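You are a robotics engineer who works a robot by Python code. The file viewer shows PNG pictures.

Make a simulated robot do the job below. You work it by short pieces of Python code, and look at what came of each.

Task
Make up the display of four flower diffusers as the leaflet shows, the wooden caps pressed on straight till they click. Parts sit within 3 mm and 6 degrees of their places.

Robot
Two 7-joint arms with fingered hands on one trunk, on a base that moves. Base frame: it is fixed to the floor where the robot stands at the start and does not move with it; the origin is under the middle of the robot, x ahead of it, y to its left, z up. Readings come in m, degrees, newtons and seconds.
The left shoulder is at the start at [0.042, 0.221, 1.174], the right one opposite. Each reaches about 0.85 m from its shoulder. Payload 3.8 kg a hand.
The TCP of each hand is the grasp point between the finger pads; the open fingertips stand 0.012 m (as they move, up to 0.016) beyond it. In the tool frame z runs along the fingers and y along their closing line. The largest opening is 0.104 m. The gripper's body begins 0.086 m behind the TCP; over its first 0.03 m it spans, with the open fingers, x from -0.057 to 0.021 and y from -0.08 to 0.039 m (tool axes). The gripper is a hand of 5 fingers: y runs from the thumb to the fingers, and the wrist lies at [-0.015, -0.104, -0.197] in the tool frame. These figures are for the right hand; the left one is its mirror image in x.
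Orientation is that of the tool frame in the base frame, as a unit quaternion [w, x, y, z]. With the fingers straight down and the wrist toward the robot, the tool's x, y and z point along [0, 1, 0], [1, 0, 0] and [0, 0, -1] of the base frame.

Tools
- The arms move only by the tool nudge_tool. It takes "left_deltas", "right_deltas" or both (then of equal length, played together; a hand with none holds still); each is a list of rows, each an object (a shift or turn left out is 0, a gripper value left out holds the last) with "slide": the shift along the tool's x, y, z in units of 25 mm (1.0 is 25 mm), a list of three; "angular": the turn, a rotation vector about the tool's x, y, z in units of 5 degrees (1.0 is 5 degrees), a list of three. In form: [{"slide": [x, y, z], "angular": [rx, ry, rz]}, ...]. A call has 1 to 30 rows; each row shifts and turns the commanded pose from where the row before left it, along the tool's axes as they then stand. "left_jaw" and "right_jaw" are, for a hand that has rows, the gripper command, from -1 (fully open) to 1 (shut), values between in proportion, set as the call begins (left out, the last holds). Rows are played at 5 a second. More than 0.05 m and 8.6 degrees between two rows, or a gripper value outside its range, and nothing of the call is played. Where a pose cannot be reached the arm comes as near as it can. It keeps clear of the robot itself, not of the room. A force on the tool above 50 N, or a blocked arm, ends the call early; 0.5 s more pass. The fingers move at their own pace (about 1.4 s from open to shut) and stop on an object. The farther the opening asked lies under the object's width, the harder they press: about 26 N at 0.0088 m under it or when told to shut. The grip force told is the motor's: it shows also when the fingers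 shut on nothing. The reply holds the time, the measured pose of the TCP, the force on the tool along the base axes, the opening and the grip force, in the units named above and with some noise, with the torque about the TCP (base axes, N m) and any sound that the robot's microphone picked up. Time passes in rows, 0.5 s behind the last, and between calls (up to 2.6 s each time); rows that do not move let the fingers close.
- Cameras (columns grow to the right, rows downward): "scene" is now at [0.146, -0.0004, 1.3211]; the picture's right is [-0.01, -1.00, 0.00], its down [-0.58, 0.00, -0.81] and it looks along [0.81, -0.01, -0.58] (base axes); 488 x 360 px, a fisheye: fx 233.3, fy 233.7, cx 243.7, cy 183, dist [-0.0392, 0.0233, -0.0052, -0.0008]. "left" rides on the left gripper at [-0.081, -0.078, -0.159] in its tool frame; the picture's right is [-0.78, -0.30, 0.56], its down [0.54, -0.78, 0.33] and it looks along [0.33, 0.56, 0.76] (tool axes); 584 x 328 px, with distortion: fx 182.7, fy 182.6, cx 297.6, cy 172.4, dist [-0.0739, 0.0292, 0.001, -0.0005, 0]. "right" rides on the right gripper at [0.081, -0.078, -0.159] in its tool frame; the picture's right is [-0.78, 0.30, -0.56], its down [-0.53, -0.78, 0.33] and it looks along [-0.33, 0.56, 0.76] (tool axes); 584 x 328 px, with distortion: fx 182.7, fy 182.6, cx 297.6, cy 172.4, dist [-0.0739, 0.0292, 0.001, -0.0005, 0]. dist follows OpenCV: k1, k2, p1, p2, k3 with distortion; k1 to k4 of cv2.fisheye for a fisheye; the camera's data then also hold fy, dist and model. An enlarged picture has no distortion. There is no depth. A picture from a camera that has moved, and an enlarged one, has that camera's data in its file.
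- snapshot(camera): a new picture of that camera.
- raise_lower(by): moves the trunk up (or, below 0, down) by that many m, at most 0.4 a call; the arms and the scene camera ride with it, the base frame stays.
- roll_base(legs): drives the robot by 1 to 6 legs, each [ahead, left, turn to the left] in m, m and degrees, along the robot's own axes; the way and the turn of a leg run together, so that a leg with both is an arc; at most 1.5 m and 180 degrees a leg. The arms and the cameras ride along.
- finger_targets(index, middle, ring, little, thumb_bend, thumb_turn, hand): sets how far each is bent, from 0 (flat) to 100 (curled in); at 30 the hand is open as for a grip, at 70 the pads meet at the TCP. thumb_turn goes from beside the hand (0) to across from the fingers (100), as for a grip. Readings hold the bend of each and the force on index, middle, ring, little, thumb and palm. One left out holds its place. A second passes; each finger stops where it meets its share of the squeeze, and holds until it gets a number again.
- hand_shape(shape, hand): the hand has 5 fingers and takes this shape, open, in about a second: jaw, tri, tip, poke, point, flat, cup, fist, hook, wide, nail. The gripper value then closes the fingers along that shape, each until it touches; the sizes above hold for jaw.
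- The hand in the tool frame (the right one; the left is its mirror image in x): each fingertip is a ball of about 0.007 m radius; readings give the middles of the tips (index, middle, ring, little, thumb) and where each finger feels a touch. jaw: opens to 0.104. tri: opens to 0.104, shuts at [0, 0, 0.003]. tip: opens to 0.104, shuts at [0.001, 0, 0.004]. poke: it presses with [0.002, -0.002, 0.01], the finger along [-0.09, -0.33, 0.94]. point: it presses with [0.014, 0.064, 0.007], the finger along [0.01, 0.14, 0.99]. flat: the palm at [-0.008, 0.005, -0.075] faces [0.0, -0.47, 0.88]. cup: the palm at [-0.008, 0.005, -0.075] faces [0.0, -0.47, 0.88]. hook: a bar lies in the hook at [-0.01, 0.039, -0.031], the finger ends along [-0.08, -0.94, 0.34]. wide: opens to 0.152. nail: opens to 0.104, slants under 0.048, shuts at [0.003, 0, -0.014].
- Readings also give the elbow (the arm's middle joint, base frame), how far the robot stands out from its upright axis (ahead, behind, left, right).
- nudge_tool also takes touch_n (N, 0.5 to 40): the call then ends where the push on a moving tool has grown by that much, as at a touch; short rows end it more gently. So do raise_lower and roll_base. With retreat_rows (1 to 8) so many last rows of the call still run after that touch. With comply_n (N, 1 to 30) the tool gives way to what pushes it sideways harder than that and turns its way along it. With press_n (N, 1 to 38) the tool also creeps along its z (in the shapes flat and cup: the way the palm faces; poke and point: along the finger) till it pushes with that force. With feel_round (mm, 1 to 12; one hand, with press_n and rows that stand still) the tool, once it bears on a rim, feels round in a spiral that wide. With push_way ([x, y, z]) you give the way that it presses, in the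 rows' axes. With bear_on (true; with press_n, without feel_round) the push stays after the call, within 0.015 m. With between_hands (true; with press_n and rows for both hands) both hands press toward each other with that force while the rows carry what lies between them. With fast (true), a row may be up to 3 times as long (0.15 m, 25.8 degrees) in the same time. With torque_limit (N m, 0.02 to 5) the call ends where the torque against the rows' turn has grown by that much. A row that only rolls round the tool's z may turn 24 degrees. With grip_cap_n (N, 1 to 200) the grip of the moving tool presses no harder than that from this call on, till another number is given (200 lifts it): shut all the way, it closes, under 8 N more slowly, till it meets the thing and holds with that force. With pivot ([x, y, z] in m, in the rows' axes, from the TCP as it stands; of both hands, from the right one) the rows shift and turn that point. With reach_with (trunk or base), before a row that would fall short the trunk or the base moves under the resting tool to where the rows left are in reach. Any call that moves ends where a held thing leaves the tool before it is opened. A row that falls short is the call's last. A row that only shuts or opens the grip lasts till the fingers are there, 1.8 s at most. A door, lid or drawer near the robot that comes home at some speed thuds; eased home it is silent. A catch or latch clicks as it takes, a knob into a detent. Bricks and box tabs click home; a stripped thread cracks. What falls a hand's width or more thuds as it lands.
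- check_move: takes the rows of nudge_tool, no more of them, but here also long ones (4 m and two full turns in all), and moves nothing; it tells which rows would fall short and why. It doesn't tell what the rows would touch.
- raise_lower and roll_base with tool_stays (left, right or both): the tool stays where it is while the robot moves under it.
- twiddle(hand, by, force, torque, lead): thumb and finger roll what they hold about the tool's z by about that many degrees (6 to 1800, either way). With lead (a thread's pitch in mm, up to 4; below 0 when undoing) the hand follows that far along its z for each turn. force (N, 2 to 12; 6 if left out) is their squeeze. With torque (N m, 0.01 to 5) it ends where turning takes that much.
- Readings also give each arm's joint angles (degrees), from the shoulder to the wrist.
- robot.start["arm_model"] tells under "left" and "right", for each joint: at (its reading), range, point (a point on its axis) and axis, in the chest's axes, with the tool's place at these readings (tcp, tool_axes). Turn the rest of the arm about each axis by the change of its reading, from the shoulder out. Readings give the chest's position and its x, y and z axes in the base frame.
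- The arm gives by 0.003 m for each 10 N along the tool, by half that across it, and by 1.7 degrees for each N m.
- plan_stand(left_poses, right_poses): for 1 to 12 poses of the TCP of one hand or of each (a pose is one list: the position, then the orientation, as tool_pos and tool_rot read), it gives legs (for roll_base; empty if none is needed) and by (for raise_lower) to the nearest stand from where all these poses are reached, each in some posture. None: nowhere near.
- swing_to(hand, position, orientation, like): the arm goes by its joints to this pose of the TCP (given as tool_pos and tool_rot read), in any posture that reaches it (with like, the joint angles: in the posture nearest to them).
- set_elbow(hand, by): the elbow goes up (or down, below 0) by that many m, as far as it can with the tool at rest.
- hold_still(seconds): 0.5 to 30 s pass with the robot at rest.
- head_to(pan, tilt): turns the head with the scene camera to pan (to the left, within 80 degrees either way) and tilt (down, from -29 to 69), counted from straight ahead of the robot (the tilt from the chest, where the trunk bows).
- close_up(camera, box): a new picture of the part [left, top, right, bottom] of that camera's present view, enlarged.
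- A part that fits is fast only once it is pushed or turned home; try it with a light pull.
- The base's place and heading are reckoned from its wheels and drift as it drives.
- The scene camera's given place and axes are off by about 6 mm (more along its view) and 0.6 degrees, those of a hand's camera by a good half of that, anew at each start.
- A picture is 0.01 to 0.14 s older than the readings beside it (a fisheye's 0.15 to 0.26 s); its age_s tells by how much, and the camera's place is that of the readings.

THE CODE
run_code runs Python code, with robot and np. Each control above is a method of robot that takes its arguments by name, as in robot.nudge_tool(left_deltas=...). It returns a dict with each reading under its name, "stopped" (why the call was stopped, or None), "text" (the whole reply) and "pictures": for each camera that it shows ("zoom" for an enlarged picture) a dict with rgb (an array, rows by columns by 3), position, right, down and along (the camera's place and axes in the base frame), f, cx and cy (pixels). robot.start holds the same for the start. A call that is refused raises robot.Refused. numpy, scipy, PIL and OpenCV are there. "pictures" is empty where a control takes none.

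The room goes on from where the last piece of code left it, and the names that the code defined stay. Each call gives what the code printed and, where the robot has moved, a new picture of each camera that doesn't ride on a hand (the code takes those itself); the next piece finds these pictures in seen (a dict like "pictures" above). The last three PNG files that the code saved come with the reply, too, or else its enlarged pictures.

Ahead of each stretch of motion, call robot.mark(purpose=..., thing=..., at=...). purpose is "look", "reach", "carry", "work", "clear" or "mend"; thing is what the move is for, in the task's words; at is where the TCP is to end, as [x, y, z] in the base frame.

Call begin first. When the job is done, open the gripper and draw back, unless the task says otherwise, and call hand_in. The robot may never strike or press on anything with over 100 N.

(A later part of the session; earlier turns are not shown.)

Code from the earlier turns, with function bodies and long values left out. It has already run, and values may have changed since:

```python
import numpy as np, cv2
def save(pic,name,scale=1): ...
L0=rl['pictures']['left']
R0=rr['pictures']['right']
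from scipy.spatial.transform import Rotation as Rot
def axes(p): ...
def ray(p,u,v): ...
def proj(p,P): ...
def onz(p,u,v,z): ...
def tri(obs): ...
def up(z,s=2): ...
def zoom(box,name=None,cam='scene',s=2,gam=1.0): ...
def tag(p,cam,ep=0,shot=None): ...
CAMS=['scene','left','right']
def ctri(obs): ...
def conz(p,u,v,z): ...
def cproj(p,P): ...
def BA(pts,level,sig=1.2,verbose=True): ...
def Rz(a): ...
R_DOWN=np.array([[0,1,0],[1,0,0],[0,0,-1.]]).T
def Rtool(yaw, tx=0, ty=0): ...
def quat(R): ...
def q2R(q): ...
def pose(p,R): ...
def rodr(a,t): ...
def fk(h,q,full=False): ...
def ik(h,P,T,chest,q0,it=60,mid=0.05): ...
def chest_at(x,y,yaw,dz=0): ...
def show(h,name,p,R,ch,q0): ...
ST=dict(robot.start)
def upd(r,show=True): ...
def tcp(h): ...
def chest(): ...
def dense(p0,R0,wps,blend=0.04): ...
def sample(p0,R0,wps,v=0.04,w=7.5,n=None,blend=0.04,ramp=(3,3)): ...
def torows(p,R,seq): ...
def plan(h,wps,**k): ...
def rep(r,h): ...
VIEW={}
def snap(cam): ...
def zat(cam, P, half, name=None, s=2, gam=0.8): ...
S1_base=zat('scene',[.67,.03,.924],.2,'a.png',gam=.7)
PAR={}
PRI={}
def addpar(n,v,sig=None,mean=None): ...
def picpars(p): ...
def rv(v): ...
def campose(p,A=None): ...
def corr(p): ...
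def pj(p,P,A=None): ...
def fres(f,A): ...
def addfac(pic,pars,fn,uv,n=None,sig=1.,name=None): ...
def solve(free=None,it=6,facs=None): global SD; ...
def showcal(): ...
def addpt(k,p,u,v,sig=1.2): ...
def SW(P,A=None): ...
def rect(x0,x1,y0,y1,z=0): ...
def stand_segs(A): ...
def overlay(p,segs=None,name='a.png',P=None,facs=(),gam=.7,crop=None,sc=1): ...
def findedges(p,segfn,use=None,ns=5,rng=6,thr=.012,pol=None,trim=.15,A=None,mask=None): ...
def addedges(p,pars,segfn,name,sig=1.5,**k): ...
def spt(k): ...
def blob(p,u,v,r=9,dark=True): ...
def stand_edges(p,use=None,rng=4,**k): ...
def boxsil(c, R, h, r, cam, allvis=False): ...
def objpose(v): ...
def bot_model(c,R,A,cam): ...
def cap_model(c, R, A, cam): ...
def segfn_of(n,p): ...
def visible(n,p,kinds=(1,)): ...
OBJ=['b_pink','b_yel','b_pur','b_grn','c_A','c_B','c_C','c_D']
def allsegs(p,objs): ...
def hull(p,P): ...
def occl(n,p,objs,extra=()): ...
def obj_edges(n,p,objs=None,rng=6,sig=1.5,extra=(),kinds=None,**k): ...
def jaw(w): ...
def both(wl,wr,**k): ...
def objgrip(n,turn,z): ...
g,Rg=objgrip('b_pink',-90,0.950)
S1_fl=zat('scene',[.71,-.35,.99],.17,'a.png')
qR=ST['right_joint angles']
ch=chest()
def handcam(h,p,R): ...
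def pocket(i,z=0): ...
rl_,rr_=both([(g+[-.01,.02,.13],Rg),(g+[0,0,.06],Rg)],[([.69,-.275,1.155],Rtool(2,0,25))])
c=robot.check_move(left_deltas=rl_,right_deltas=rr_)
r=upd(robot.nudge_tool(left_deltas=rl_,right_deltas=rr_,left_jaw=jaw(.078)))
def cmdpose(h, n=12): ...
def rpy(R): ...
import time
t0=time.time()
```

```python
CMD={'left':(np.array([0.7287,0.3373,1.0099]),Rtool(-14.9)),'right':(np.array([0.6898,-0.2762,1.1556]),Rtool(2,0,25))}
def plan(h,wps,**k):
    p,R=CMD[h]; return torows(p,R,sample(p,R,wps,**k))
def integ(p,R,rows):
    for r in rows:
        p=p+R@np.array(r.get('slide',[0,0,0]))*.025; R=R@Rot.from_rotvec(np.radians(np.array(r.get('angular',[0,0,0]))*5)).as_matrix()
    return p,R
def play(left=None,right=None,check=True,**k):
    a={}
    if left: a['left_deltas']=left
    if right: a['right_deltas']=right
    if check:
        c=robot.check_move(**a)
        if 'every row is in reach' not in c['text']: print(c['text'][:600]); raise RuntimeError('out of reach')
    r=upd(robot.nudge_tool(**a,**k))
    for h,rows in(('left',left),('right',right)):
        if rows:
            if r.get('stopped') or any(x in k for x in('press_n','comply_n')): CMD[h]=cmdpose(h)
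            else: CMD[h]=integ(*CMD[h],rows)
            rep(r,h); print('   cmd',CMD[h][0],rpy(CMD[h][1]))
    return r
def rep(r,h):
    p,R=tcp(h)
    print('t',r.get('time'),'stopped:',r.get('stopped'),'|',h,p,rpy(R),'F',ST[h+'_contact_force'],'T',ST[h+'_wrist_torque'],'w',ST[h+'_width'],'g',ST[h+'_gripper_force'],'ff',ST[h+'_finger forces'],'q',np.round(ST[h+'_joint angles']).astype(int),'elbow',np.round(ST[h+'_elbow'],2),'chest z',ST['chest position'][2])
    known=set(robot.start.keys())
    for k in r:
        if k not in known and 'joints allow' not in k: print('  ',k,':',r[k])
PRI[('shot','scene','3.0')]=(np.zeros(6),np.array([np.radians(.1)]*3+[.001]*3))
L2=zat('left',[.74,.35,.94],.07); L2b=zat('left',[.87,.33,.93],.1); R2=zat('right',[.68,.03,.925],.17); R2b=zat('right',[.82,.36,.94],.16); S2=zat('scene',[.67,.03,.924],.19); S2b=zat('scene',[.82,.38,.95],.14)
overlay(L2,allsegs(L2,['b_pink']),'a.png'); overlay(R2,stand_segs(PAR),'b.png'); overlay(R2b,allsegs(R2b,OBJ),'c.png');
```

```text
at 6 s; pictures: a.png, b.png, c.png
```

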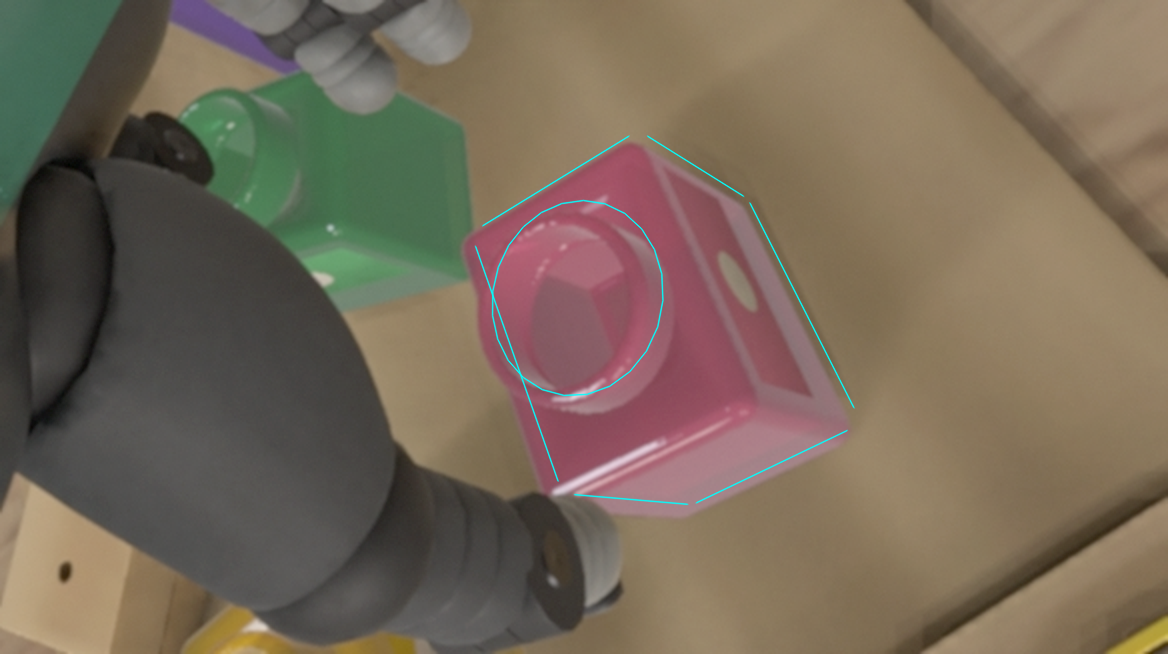

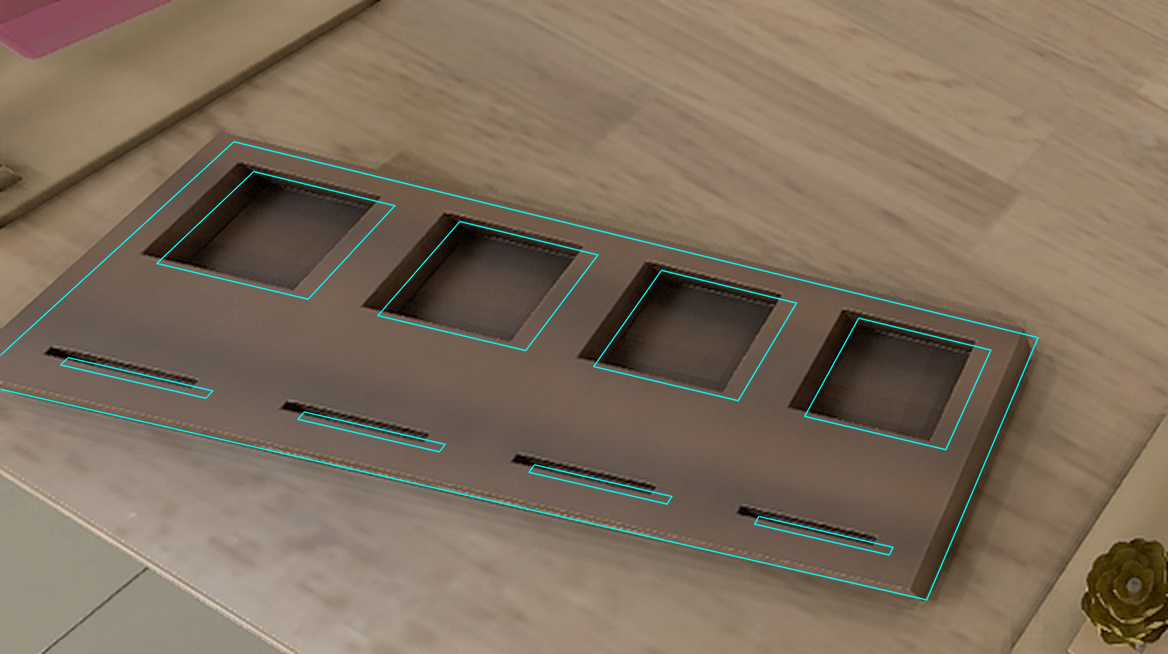

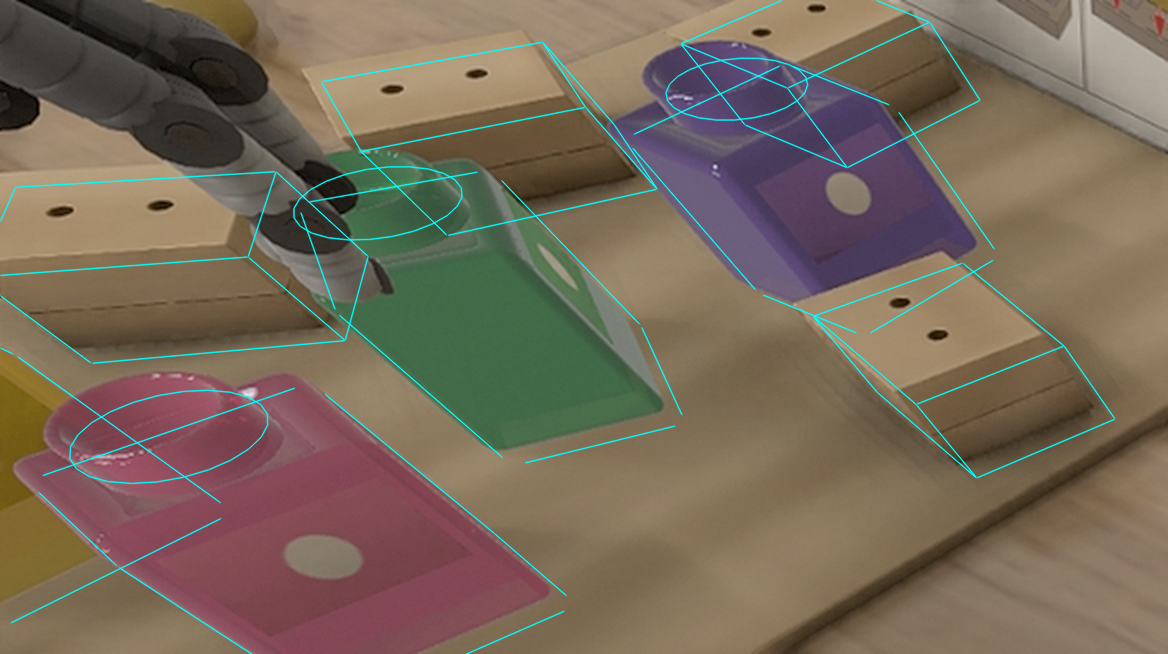

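```python
for k,uv in dict(p1_bl=(239,163),p1_fl=(141,254),p1_br=(381,198),p4_bl=(844,310),p4_br=(976,342),p4_fl=(788,407),p4_fr=(930,441),s1_l=(47,351),s1_r=(197,384),s4_l=(739,510),s4_r=(876,540)).items(): addfac(R2,['stand','sdim'],spt(k),uv,sig=2.,name='man')
for k,uv in dict(capA_h1=(899,302),capA_h2=(937,335),capB_h1=(761,32),capC_h1=(392,89),capC_h2=(476,73),capD_h1=(60,211),capD_h2=(160,205)).items(): addpt(k,R2b,*blob(R2b,*uv,16),sig=1.2)
addpt('pink_dot',R2b,323,556,2); addpt('pur_dot',R2b,848,193,2)
addpt('pink_dot',L2,737,281,2); addpt('capD_h2',L2,*blob(L2,65,572,14),1.5)
print(solve(it=8))
obj_edges('b_pink',L2,['b_pink'],rng=8,sig=2.5); stand_edges(R2); stand_edges(S2)
print(solve(it=5)); showcal(); print(PAR['ep0'])
for n in OBJ: print(n,PAR[n][:3],np.degrees(PAR[n][3]),SD[n][:3]*1000)
print(PAR['bdim'],PAR['cdim'],PAR['stand'],PAR['sdim'])
for k in PAR:
    if k[0]=='shot': print(k,np.degrees(PAR[k][:3]),PAR[k][3:]*1000)
overlay(L2,allsegs(L2,['b_pink']),'a.png'); overlay(L2b,allsegs(L2b,OBJ),'b.png'); overlay(S2b,allsegs(S2b,OBJ),'c.png');
```

```text
(0.24, 0.001)
(0.24, 0.001)
scene [-0.0245 -0.1013 -0.2263] [ 1.144  -5.6003 11.0668] +- [1.4 1.6 1.9]
left [ 0.0861  0.2654 -0.0731] [-0.395  -2.1993 -3.0874] +- [1.6 1.5 1.6]
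right [-0.574   0.0331  0.0837] [-2.9898  3.2265 -3.913 ] +- [1.4 1.6 1.7]
[-0.0012 -0.0001 -0.0015]
b_pink [0.7249 0.3349 0.9145] 74.66265278656772 [1.671  1.4639 1.3022]
b_yel [0.7072 0.4295 0.9144] 86.80997617425936 [1.7315 1.5883 1.3352]
b_pur [0.8999 0.3613 0.9139] 89.49806333599462 [1.756  1.5866 1.3536]
b_grn [0.8114 0.3815 0.9143] -30.447476853795475 [1.7166 1.5617 1.3466]
c_A [0.8671 0.2851 0.9435] -17.18102268445132 [1.6958 1.4669 1.3283]
c_B [0.9686 0.4389 0.9434] 88.45738816807281 [1.8617 1.7561 1.3708]
c_C [0.884  0.484  0.9434] 63.41208111279082 [1.8171 1.7713 1.3676]
c_D [0.7952 0.4887 0.9435] 44.05517939148662 [1.772  1.7282 1.3588]
[0.0215 0.0278 0.0574 0.0035 0.0176 0.0695] [0.022  0.028  0.0299 0.0105] [0.6851 0.0343 0.9336 0.1524] [ 0.0842  0.0576  0.0455 -0.0642  0.0514  0.003   0.0333 -0.0779  0.1718]
('shot', 'scene', '(np.float64(0.146), np.float64(-0.0), np.float64(1.321))') [-0.0424  0.0319 -0.0213] [ 0.0615 -0.1029  0.0324]
('shot', 'right', '(np.float64(0.413), np.float64(0.068), np.float64(1.323))') [ 0.0076  0.0024 -0.0024] [-0.0769  0.0164 -0.0173]
('shot', 'left', '(np.float64(0.288), np.float64(0.389), np.float64(1.272))') [-0.0553  0.035   0.0112] [0.0135 0.0864 0.1857]
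('shot', 'right', '3.0') [ 0.0203  0.0093 -0.0148] [-0.0237  0.1226  0.0808]
('shot', 'left', '3.0') [ 0.0234  0.002  -0.0168] [-0.2296 -0.1891  0.1   ]
('shot', 'scene', '3.0') [ 0.0002 -0.0168  0.0091] [-0.9273 -0.1212  0.3847]
('shot', 'left', '3.9') [0. 0. 0.] [0. 0. 0.]
('shot', 'scene', '3.9') [0. 0. 0.] [0. 0. 0.]
('shot', 'right', '3.9') [0. 0. 0.] [0. 0. 0.]
('shot', 'left', '6.4') [-0.0068 -0.0332 -0.0034] [ 0.2402  0.0276 -0.2298]
('shot', 'right', '6.4') [-0.0446  0.0376 -0.0114] [-0.0057 -0.0504 -0.1367]
('shot', 'scene', '6.4') [ 0.0339 -0.0239  0.024 ] [ 0.1689  0.1089 -0.0767]
at 6 s; pictures: a.png, b.png, c.png
```

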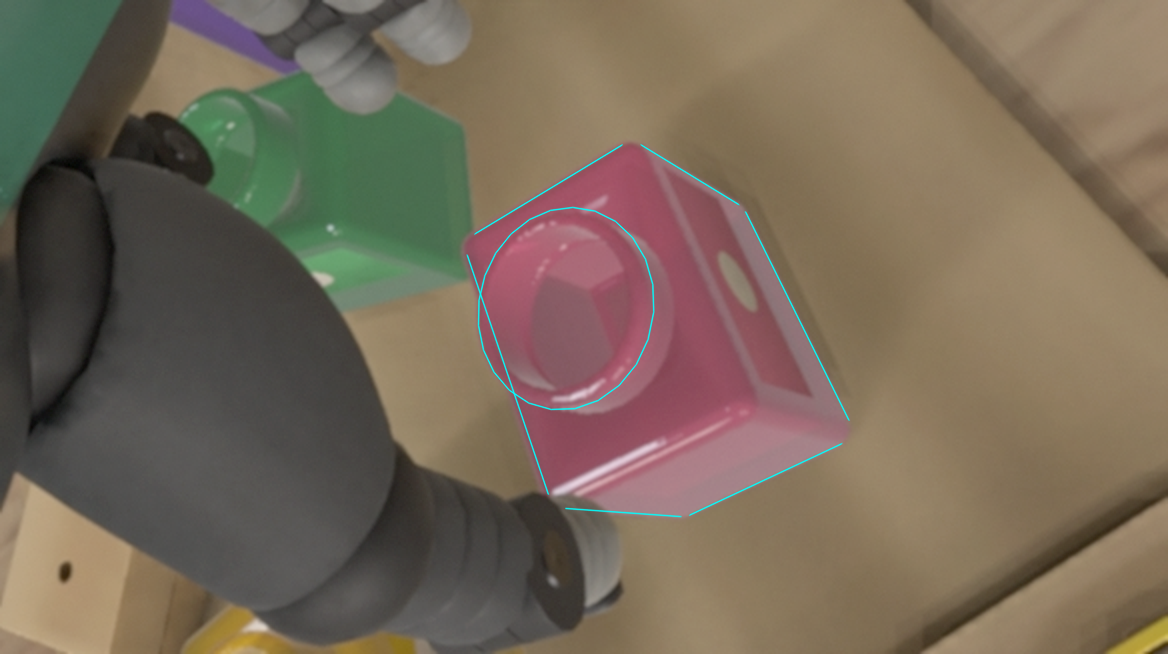

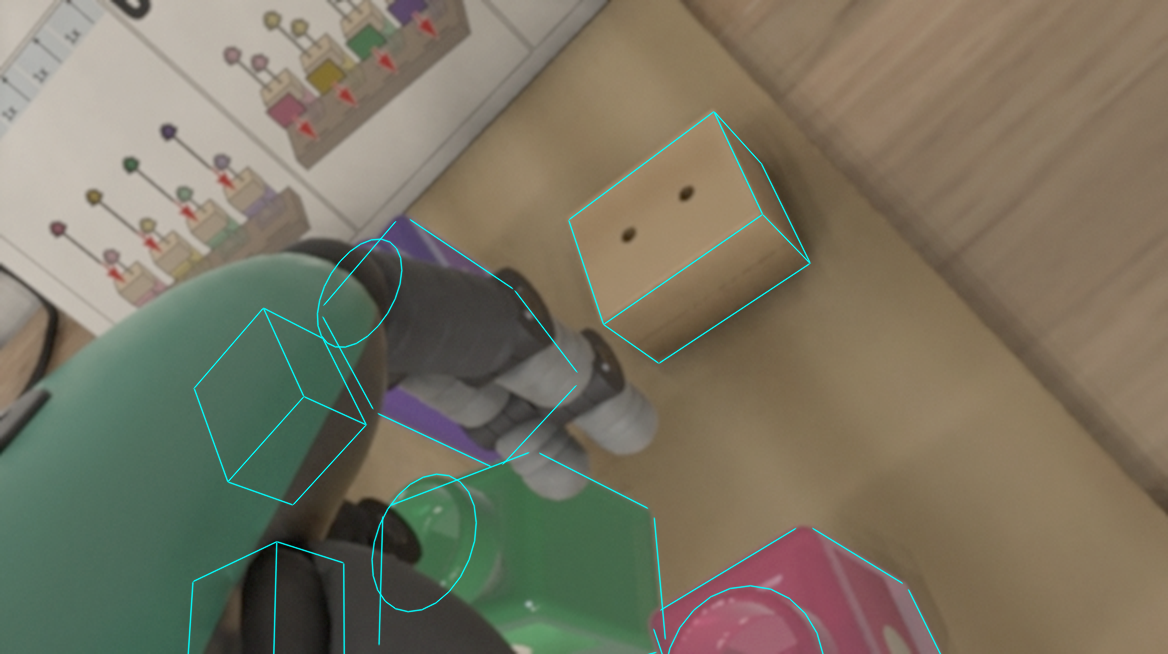

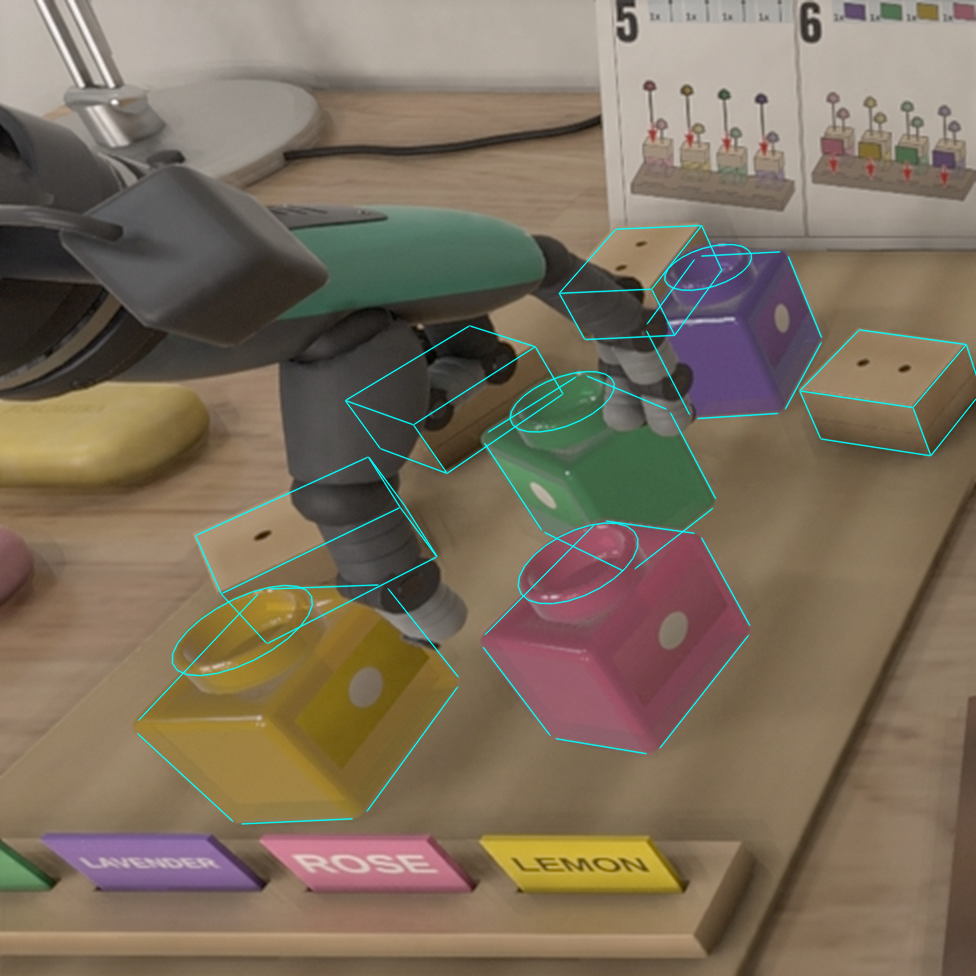

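```python
M=np.array([[-0.7754,0.5356,0.3344],[-0.2957,-0.776,0.5572],[0.558,0.3331,0.760]]); u_,s_,v_=np.linalg.svd(M); M=u_@v_
RTC={'left':M,'right':np.diag([-1,1,1])@M@np.diag([-1,1,1])}; TTC={'left':np.array([-.081,-.0783,-.1587]),'right':np.array([.081,-.0783,-.1587])}
def actual(h,v=None):
    v=VIEW[h] if v is None else v; R=axes(v)@RTC[h].T; return v['position']-R@TTC[h],R
def tips(h): p,R=actual(h); return np.array(ST[h+'_fingertips'])@R.T+p
def ball(p,c,r):
    d=c-campose(p)[0]; d/=np.linalg.norm(d); a=np.cross(d,[0.3,0.1,1]);a/=np.linalg.norm(a);b=np.cross(d,a); t=np.linspace(0,2*np.pi,25)
    C=c+r*(np.outer(np.cos(t),a)+np.outer(np.sin(t),b)); return list(np.stack([C[:-1],C[1:]],1))
_pp=picpars
def picpars(p):
    sn=('shot',)+tuple(p['shot'][:1])+(str(p['shot'][1]),)
    if sn not in PAR: addpar(sn,np.zeros(6),[np.radians(.04)]*3+[.0002]*3)
    return ['cal_'+p['cam'],sn,'ep%d'%p['ep']]
for k in PAR:
    if k[0]=='shot' and k[2]!='3.0': PRI[k]=(np.zeros(6),np.array([np.radians(.04)]*3+[.0002]*3))
for k,uv in dict(capA_h1=(628,235),capA_h2=(686,193)).items(): addpt(k,L2b,*blob(L2b,*uv,14),sig=1.2)
addpt('leaf_f',L2b,58,229,1.5);addpt('leaf_g',L2b,168,131,1.5)
for k,uv in dict(capA_h1=(863,363),capA_h2=(905,368),capB_h2=(641,244),capD_h1=(263,536)).items(): addpt(k,S2b,*blob(S2b,*uv,13),sig=.8)
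print(solve(it=4)); showcal(); print(PAR['b_pink'],PAR['stand'],PAR['sdim'],PAR['cdim'],PAR['bdim'])
for h in('left','right'): print(actual(h)[0],rpy(actual(h)[1]),CMD[h][0])
T=tips('left'); zz=zat('left',(T[0]+T[4])/2,.06); zs=zat('scene',(T[0]+T[4])/2,.06); zr=zat('right',(T[0]+T[4])/2,.06)
for p,n in((zz,'a.png'),(zs,'b.png'),(zr,'c.png')): overlay(p,sum([ball(p,T[i],.007) for i in(0,1,4)],[]),n)
```

```text
(0.24, 0.002)
scene [-0.0168 -0.0263 -0.2489] [ 0.4247 -5.3468 11.7624] +- [1.2 1.5 1.6]
left [ 0.1488  0.3432 -0.0894] [ 0.0382 -2.2304 -2.3275] +- [1.6 1.4 1.3]
right [-0.5965  0.0656  0.0902] [-3.4671  3.4653 -3.8154] +- [1.3 1.5 1.5]
[0.7245 0.3341 0.9149 1.3022 0.     0.    ] [0.6847 0.0341 0.9341 0.1521] [ 0.0841  0.0575  0.0454 -0.0641  0.0513  0.003   0.0333 -0.0777  0.1715] [0.022  0.0279 0.0298 0.0105] [0.0215 0.0278 0.0573 0.0035 0.0176 0.0695]
[0.7281 0.3365 1.0087] [ -0.05   0.11 -14.94] [0.7287 0.3373 1.0099]
[ 0.6885 -0.2757  1.1565] [24.98 -0.05  1.85] [ 0.6898 -0.2762  1.1556]
at 6 s; pictures: a.png, b.png, c.png
```

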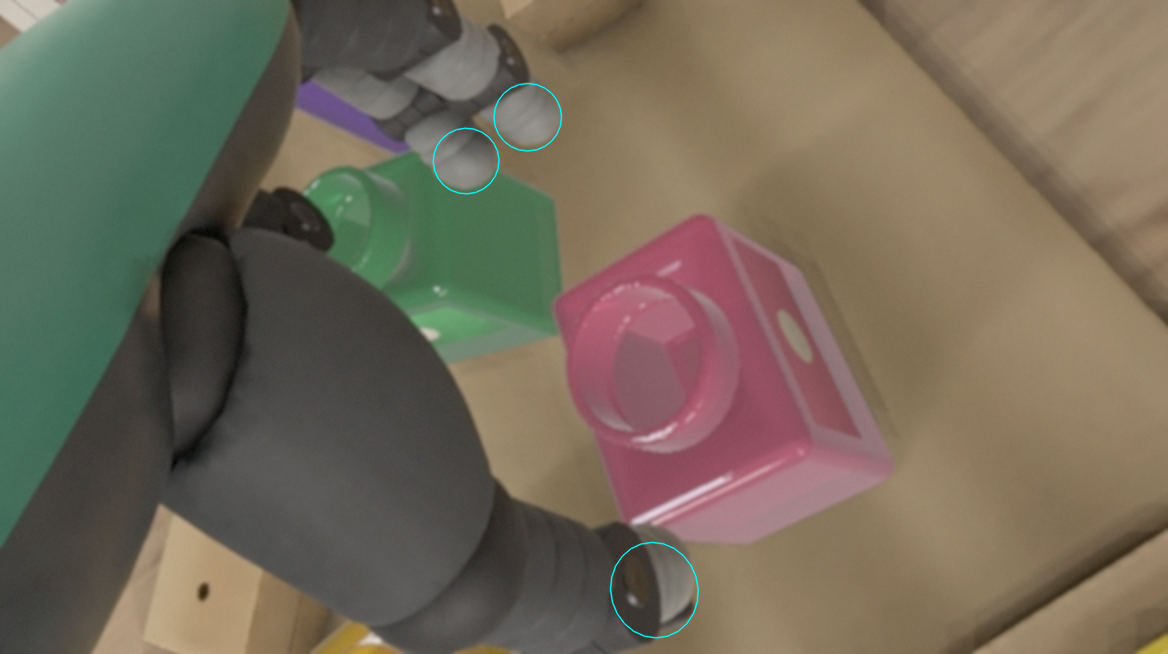

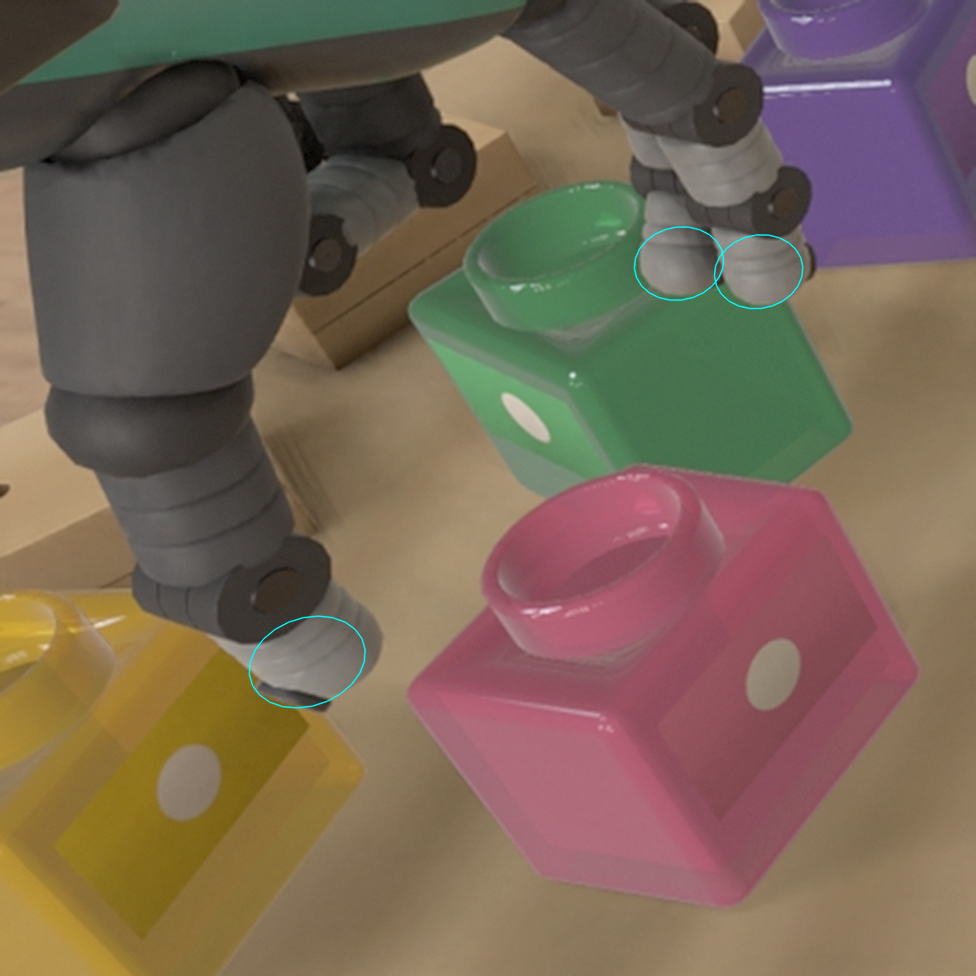

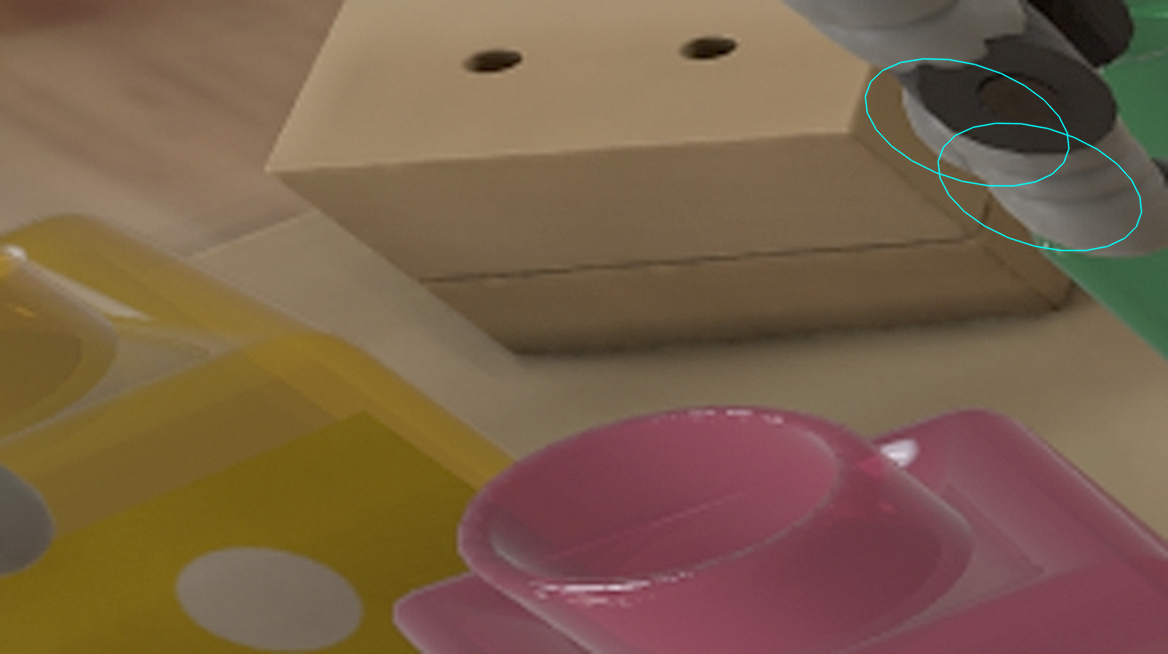

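```python
def go(h,wps,v=.04,w=7.5,blend=.04,ramp=(3,3),**k):
    if 'jaw' in k: k[h+'_jaw']=k.pop('jaw')
    return play(**{h:plan(h,wps,v=v,w=w,blend=blend,ramp=ramp)},**k)
def grip(h,val=1.,n=1,**k): return play(**{h:[{'slide':[0,0,0]}]*n,h+'_jaw':val},check=False,**k)
def snapall():
    for c in CAMS: snap(c)
def err(h): return actual(h)[0]-CMD[h][0]
def mark(purpose,thing,at): robot.mark(purpose=purpose,thing=thing,at=[float(a) for a in at])
g,Rg=objgrip('b_pink',-90,0.959)
mark('reach','pink bottle',g)
go('left',[(g-err('left')*.7,Rg)],v=.02,ramp=(2,2))
grip('left',1.,grip_cap_n=16)
snapall(); print(actual('left')[0],rpy(actual('left')[1]),g,ST['left_fingertips'])
L3=zat('left',g-[0,0,.01],.06); S3=zat('scene',g-[0,0,.01],.06)
overlay(L3,allsegs(L3,['b_pink']),'a.png'); overlay(S3,allsegs(S3,['b_pink']),'b.png');
```

```text
t 7.5 stopped: None | left [0.7259 0.3344 0.9582] [  0.09  -0.07 -15.37] F [-0.3, 0.8, -0.7] T [0.0, -0.01, -0.02] w 0.0754 g 0.0 ff [0.1, 0.1, 0.0, 0.0, 0.0, 0.0] q [ -2  73  11 128  63 -69  26] elbow [0.36 0.56 1.09] chest z 1.1798
   cmd [0.725  0.3346 0.9599] [  0.     0.   -15.39]
t 9.2 stopped: None | left [0.7261 0.3346 0.9585] [  0.09  -0.07 -15.37] F [0.3, -0.7, 0.3] T [0.01, 0.02, 0.01] w 0.0495 g 15.8 ff [8.1, 7.7, 0.1, 0.0, 15.4, 0.0] q [ -2  73  11 128  63 -69  26] elbow [0.36 0.56 1.09] chest z 1.1797
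   left_mean force : [-0.09, 0.22, -0.06]
   left_touch : [[-0.009, 0.0295, 0.0041], [0.0092, 0.029, 0.0043], None, None, [-0.0005, -0.0267, 0.0025]]
   right_mean force : [-0.1, 0.0, 0.03]
   cmd [0.725  0.3346 0.9599] [  0.     0.   -15.39]
[0.724  0.3342 0.9575] [ -0.06   0.01 -15.34] [0.7245 0.3341 0.959 ] [[-0.0082, 0.0332, 0.0033], [0.0087, 0.0332, 0.0046], [0.025, -0.0068, -0.0605], [0.0355, -0.0083, -0.0659], [0.0004, -0.0324, 0.0027]]
at 9 s; pictures: scene, a.png, b.png
```

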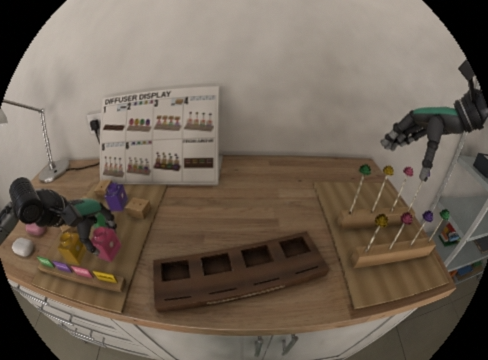

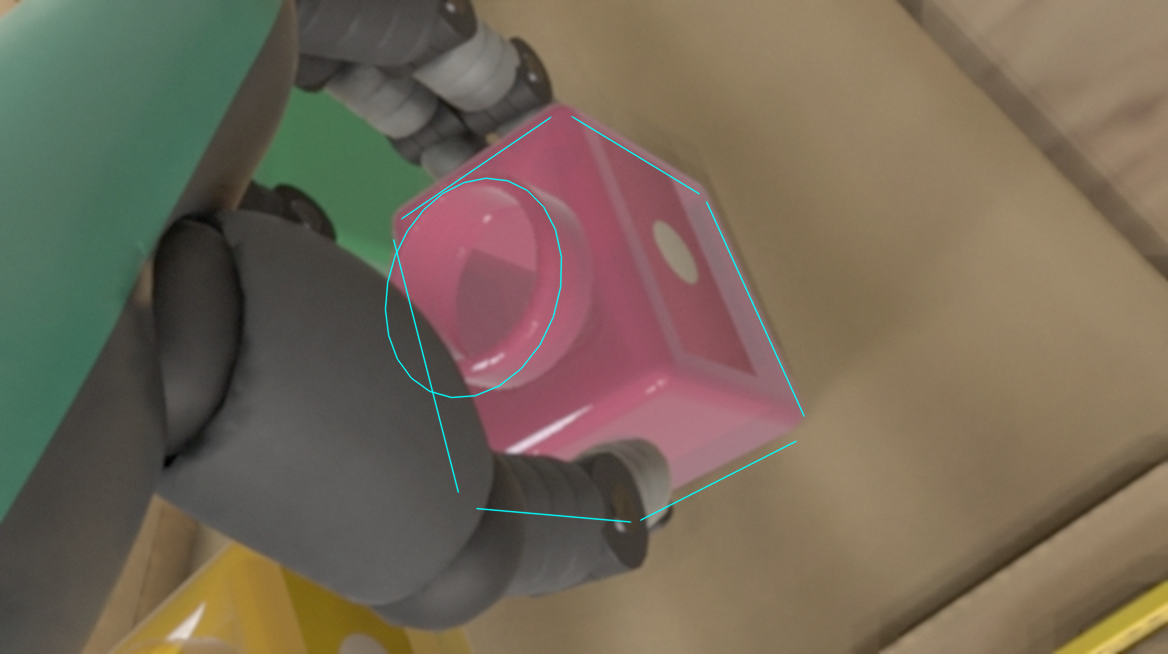

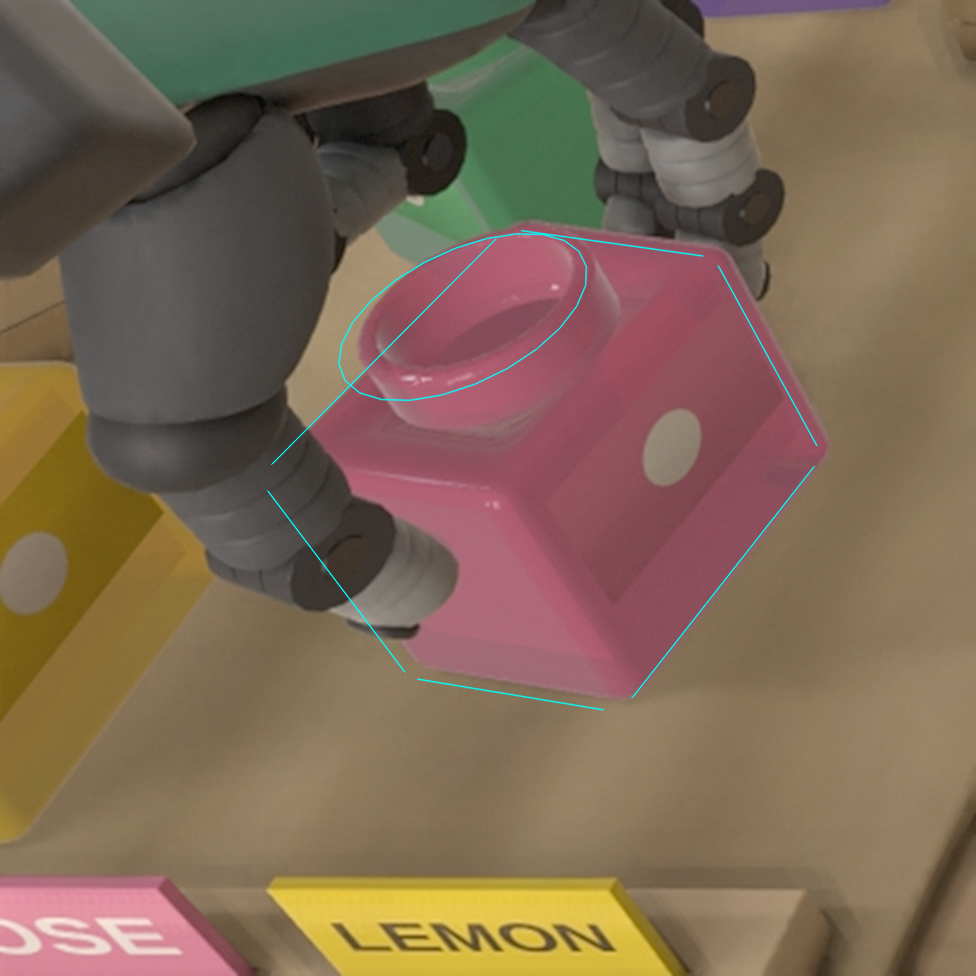

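```python
OBJ.remove('b_pink')
def syaw(): return np.degrees(PAR['stand'][3])
Rp=Rtool(syaw()-90); tp=pocket(0)+[0,0,.012+.044]-Rp@np.array([0,.001,0])
mark('carry','pink bottle',tp-[0,0,.028])
p0,R0_=CMD['left']
go('left',[(p0+[0,0,.075],R0_,.035),(tp+[0,0,.04],Rp,.03),(tp,Rp)])
snapall(); print(actual('left')[0],rpy(actual('left')[1]),tp)
def held_init(n,h,off,yawoff):
    p,R=actual(h); c=p+R@np.array(off); addpar(n,list(c)+[np.arctan2(R[1,1],R[0,1])+np.radians(yawoff),0,0],[.01,.01,.01,.1,.05,.05])
held_init('b_h1','left',[0,.001,.0426],90)
c=pocket(0,.025)
L4=zat('left',c,.07); S4=zat('scene',c,.075); R4=zat('right',c,.06)
for p,n in((L4,'a.png'),(S4,'b.png'),(R4,'c.png')): overlay(p,allsegs(p,['b_h1'])+list(stand_segs(PAR)),n)
```

```text
t 12.4 stopped: None | left [0.6649 0.1594 0.9901] [ -0.36  -0.2  -81.62] F [-0.1, -0.9, -0.9] T [-0.01, -0.01, -0.02] w 0.0488 g 16.7 ff [8.1, 7.7, 0.1, 0.1, 15.8, 0.0] q [-35 121  38 123 129 -40 -39] elbow [0.47 0.51 1.28] chest z 1.1767
   left_touch : [[-0.0087, 0.0275, 0.0037], [0.0088, 0.0276, 0.0044], None, None, [0.0, -0.0287, 0.003]]
   cmd [0.6654 0.1597 0.9901] [  0.     0.   -81.29]
[0.6649 0.1597 0.988 ] [ -0.39  -0.06 -81.47] [0.6654 0.1597 0.9901]
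at 12 s; pictures: scene, a.png, b.png, c.png
```

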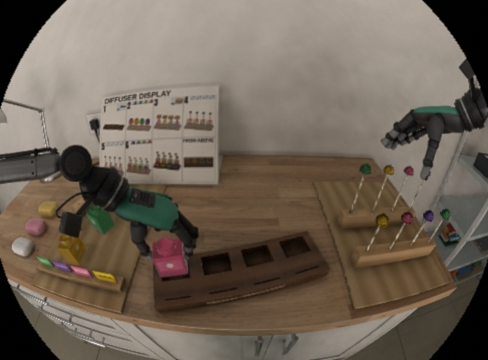

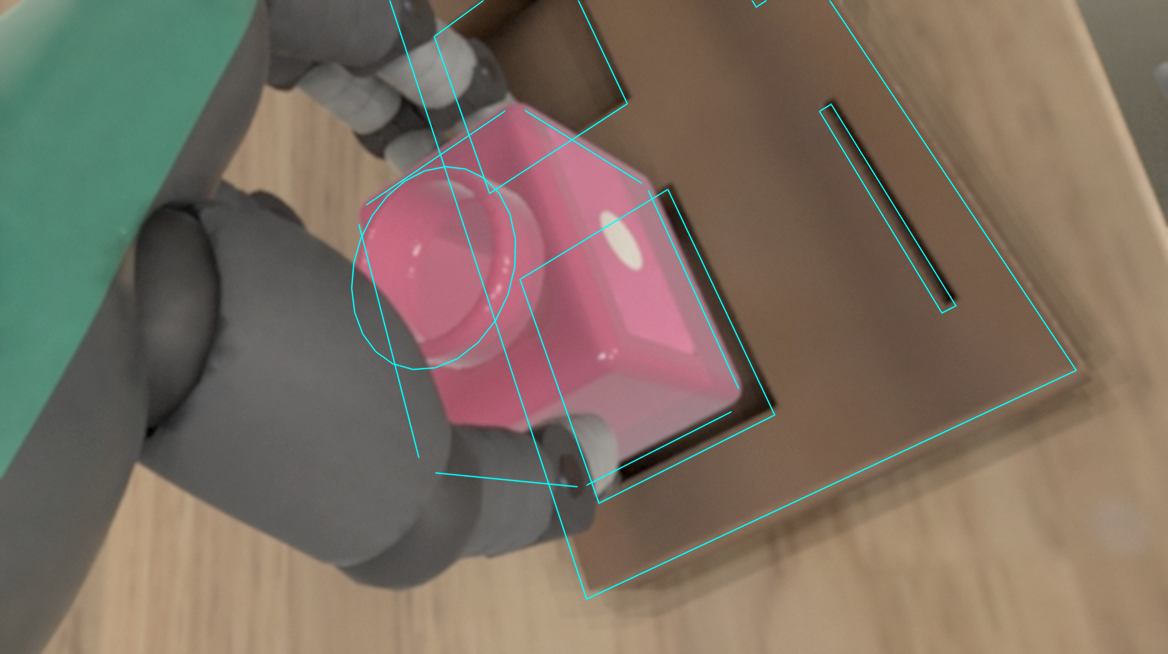

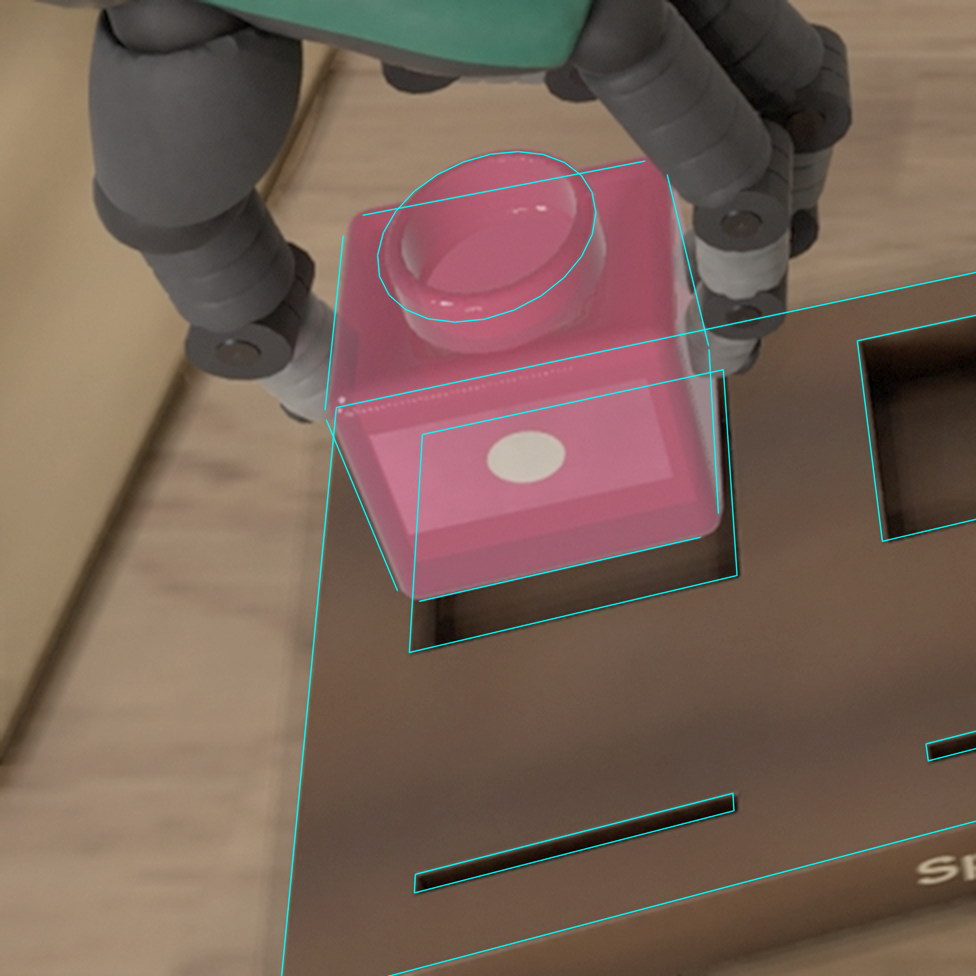

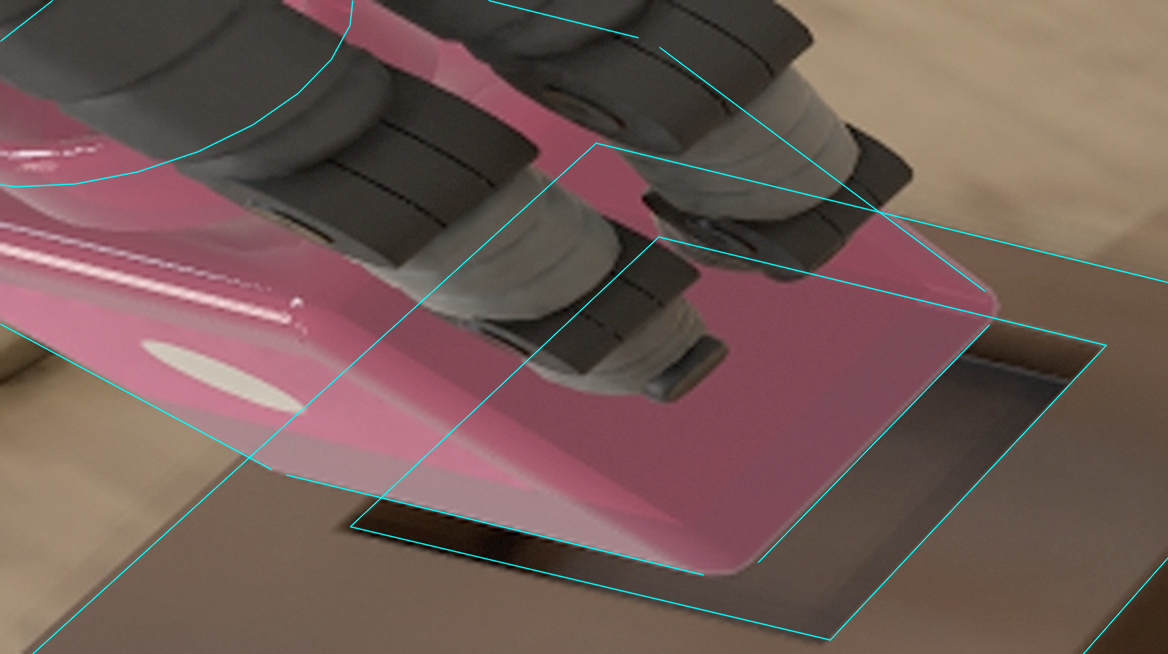

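```python
BODY={'left':np.array([(0,495),(140,450),(215,425),(295,430),(395,330),(440,295),(490,280),(510,310),(495,380),(470,470),(390,570),(390,656),(0,656)],np.float32)/2}
BODY['right']=np.array([(1168,430),(1040,400),(960,388),(890,400),(795,310),(745,275),(705,262),(682,290),(695,350),(730,450),(800,550),(805,656),(1168,656)],np.float32)/2
def bodyfree(p,c):
    if p['cam']=='scene': return True
    x,y=(c[0]-p['cx'])/p['f'],(c[1]-p['cy'])/p['f']; r2=x*x+y*y; k=1-.0739*r2+.0292*r2*r2
    return cv2.pointPolygonTest(BODY[p['cam']],(float(297.6+182.7*x*k),float(172.4+182.6*y*k)),False)<0
def notgrey(p,c,r=9,frac=.15):
    w=p['rgb'][max(0,int(c[1])-r):int(c[1])+r+1,max(0,int(c[0])-r):int(c[0])+r+1].astype(float)
    s=(w.max(2)-w.min(2))/(w.max(2)+5); return (s<.14).mean()<frac
def outside(hs,c,m=7): return all(cv2.pointPolygonTest(h,(float(c[0]),float(c[1])),True)<-m for h in hs)
def objhulls(p,objs): return [hull(p,segfn_of(m,p)(PAR)) for m in objs]
def stand_fit(p,objs,rng=6,sig=2.,use=None,extra=()):
    hs=objhulls(p,objs)+list(extra)
    return addedges(p,['stand','sdim'],stand_segs,'stand',use=list(range(32)) if use is None else use,rng=rng,ns=4,sig=sig,pol=None,mask=lambda c:outside(hs,c) and bodyfree(p,c) and notgrey(p,c,frac=.4))
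def held_fit(n,p,others=(),rng=8,sig=2.,kinds=None,skip=()):
    hs=objhulls(p,others)
    if n[0]=='b':
        S=segfn_of(n,p)(PAR)[12:]; hs.append(hull(p,np.concatenate([S,S-[0,0,.013]])))
    return addedges(p,[n,'bdim' if n[0]=='b' else 'cdim'],segfn_of(n,p),n,use=[i for i in visible(n,p,kinds or ((1,) if n[0]=='b' else (1,2))) if i not in skip],rng=rng,ns=5,sig=sig,mask=lambda c:outside(hs,c) and bodyfree(p,c) and notgrey(p,c))
def instand(n):
    c,R=objpose(PAR[n]); s=PAR['stand']; d=rv(np.array([0,0,-s[3]]))@(c-s[:3]); dy=(np.degrees(PAR[n][3]-s[3])+90)%180-90
    return d,dy,np.degrees(rv(np.array([0,0,-s[3]]))@np.r_[PAR[n][4:],0])[:2]
for rng in(9,5):
    F={}
    for p in(L4,S4,R4): F[id(p)]=[held_fit('b_h1',p,rng=rng),stand_fit(p,['b_h1'],rng=min(rng,6))]
    print(solve(it=4))
showcal(); print(PAR['stand'],PAR['sdim'],PAR['bdim'])
d,dy,tl=instand('b_h1'); print('in stand mm',(d-[0,1.5*PAR['sdim'][0],0])*1000,dy,tl)
p,R=actual('left'); print('in hand',R.T@(PAR['b_h1'][:3]-p))
for p,n in((L4,'a.png'),(S4,'b.png'),(R4,'c.png')): overlay(p,allsegs(p,['b_h1'])+list(stand_segs(PAR)),n,facs=F[id(p)])
```

```text
(0.24, 0.003)
(0.24, 0.001)
scene [-0.0062 -0.078  -0.2502] [ 0.7282 -4.6418 10.5095] +- [0.7 1.3 1. ]
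left [ 0.1061  0.3227 -0.1037] [ 0.3815 -1.3389 -3.6511] +- [0.9 0.6 1. ]
right [-0.5642  0.0638  0.0902] [-3.6717  4.604  -4.6647] +- [1.1 0.9 1. ]
[0.6832 0.0341 0.9341 0.1525] [ 0.0841  0.0574  0.0455 -0.064   0.0516  0.0029  0.0333 -0.0777  0.1716] [0.0216 0.0279 0.0574 0.0037 0.0176 0.0695]
in stand mm [-0.3752 -0.1614 11.4027] -0.5448089360679802 [-0.3455  0.595 ]
in hand [-0.001   0.0009  0.0425]
at 12 s; pictures: a.png, b.png, c.png
```

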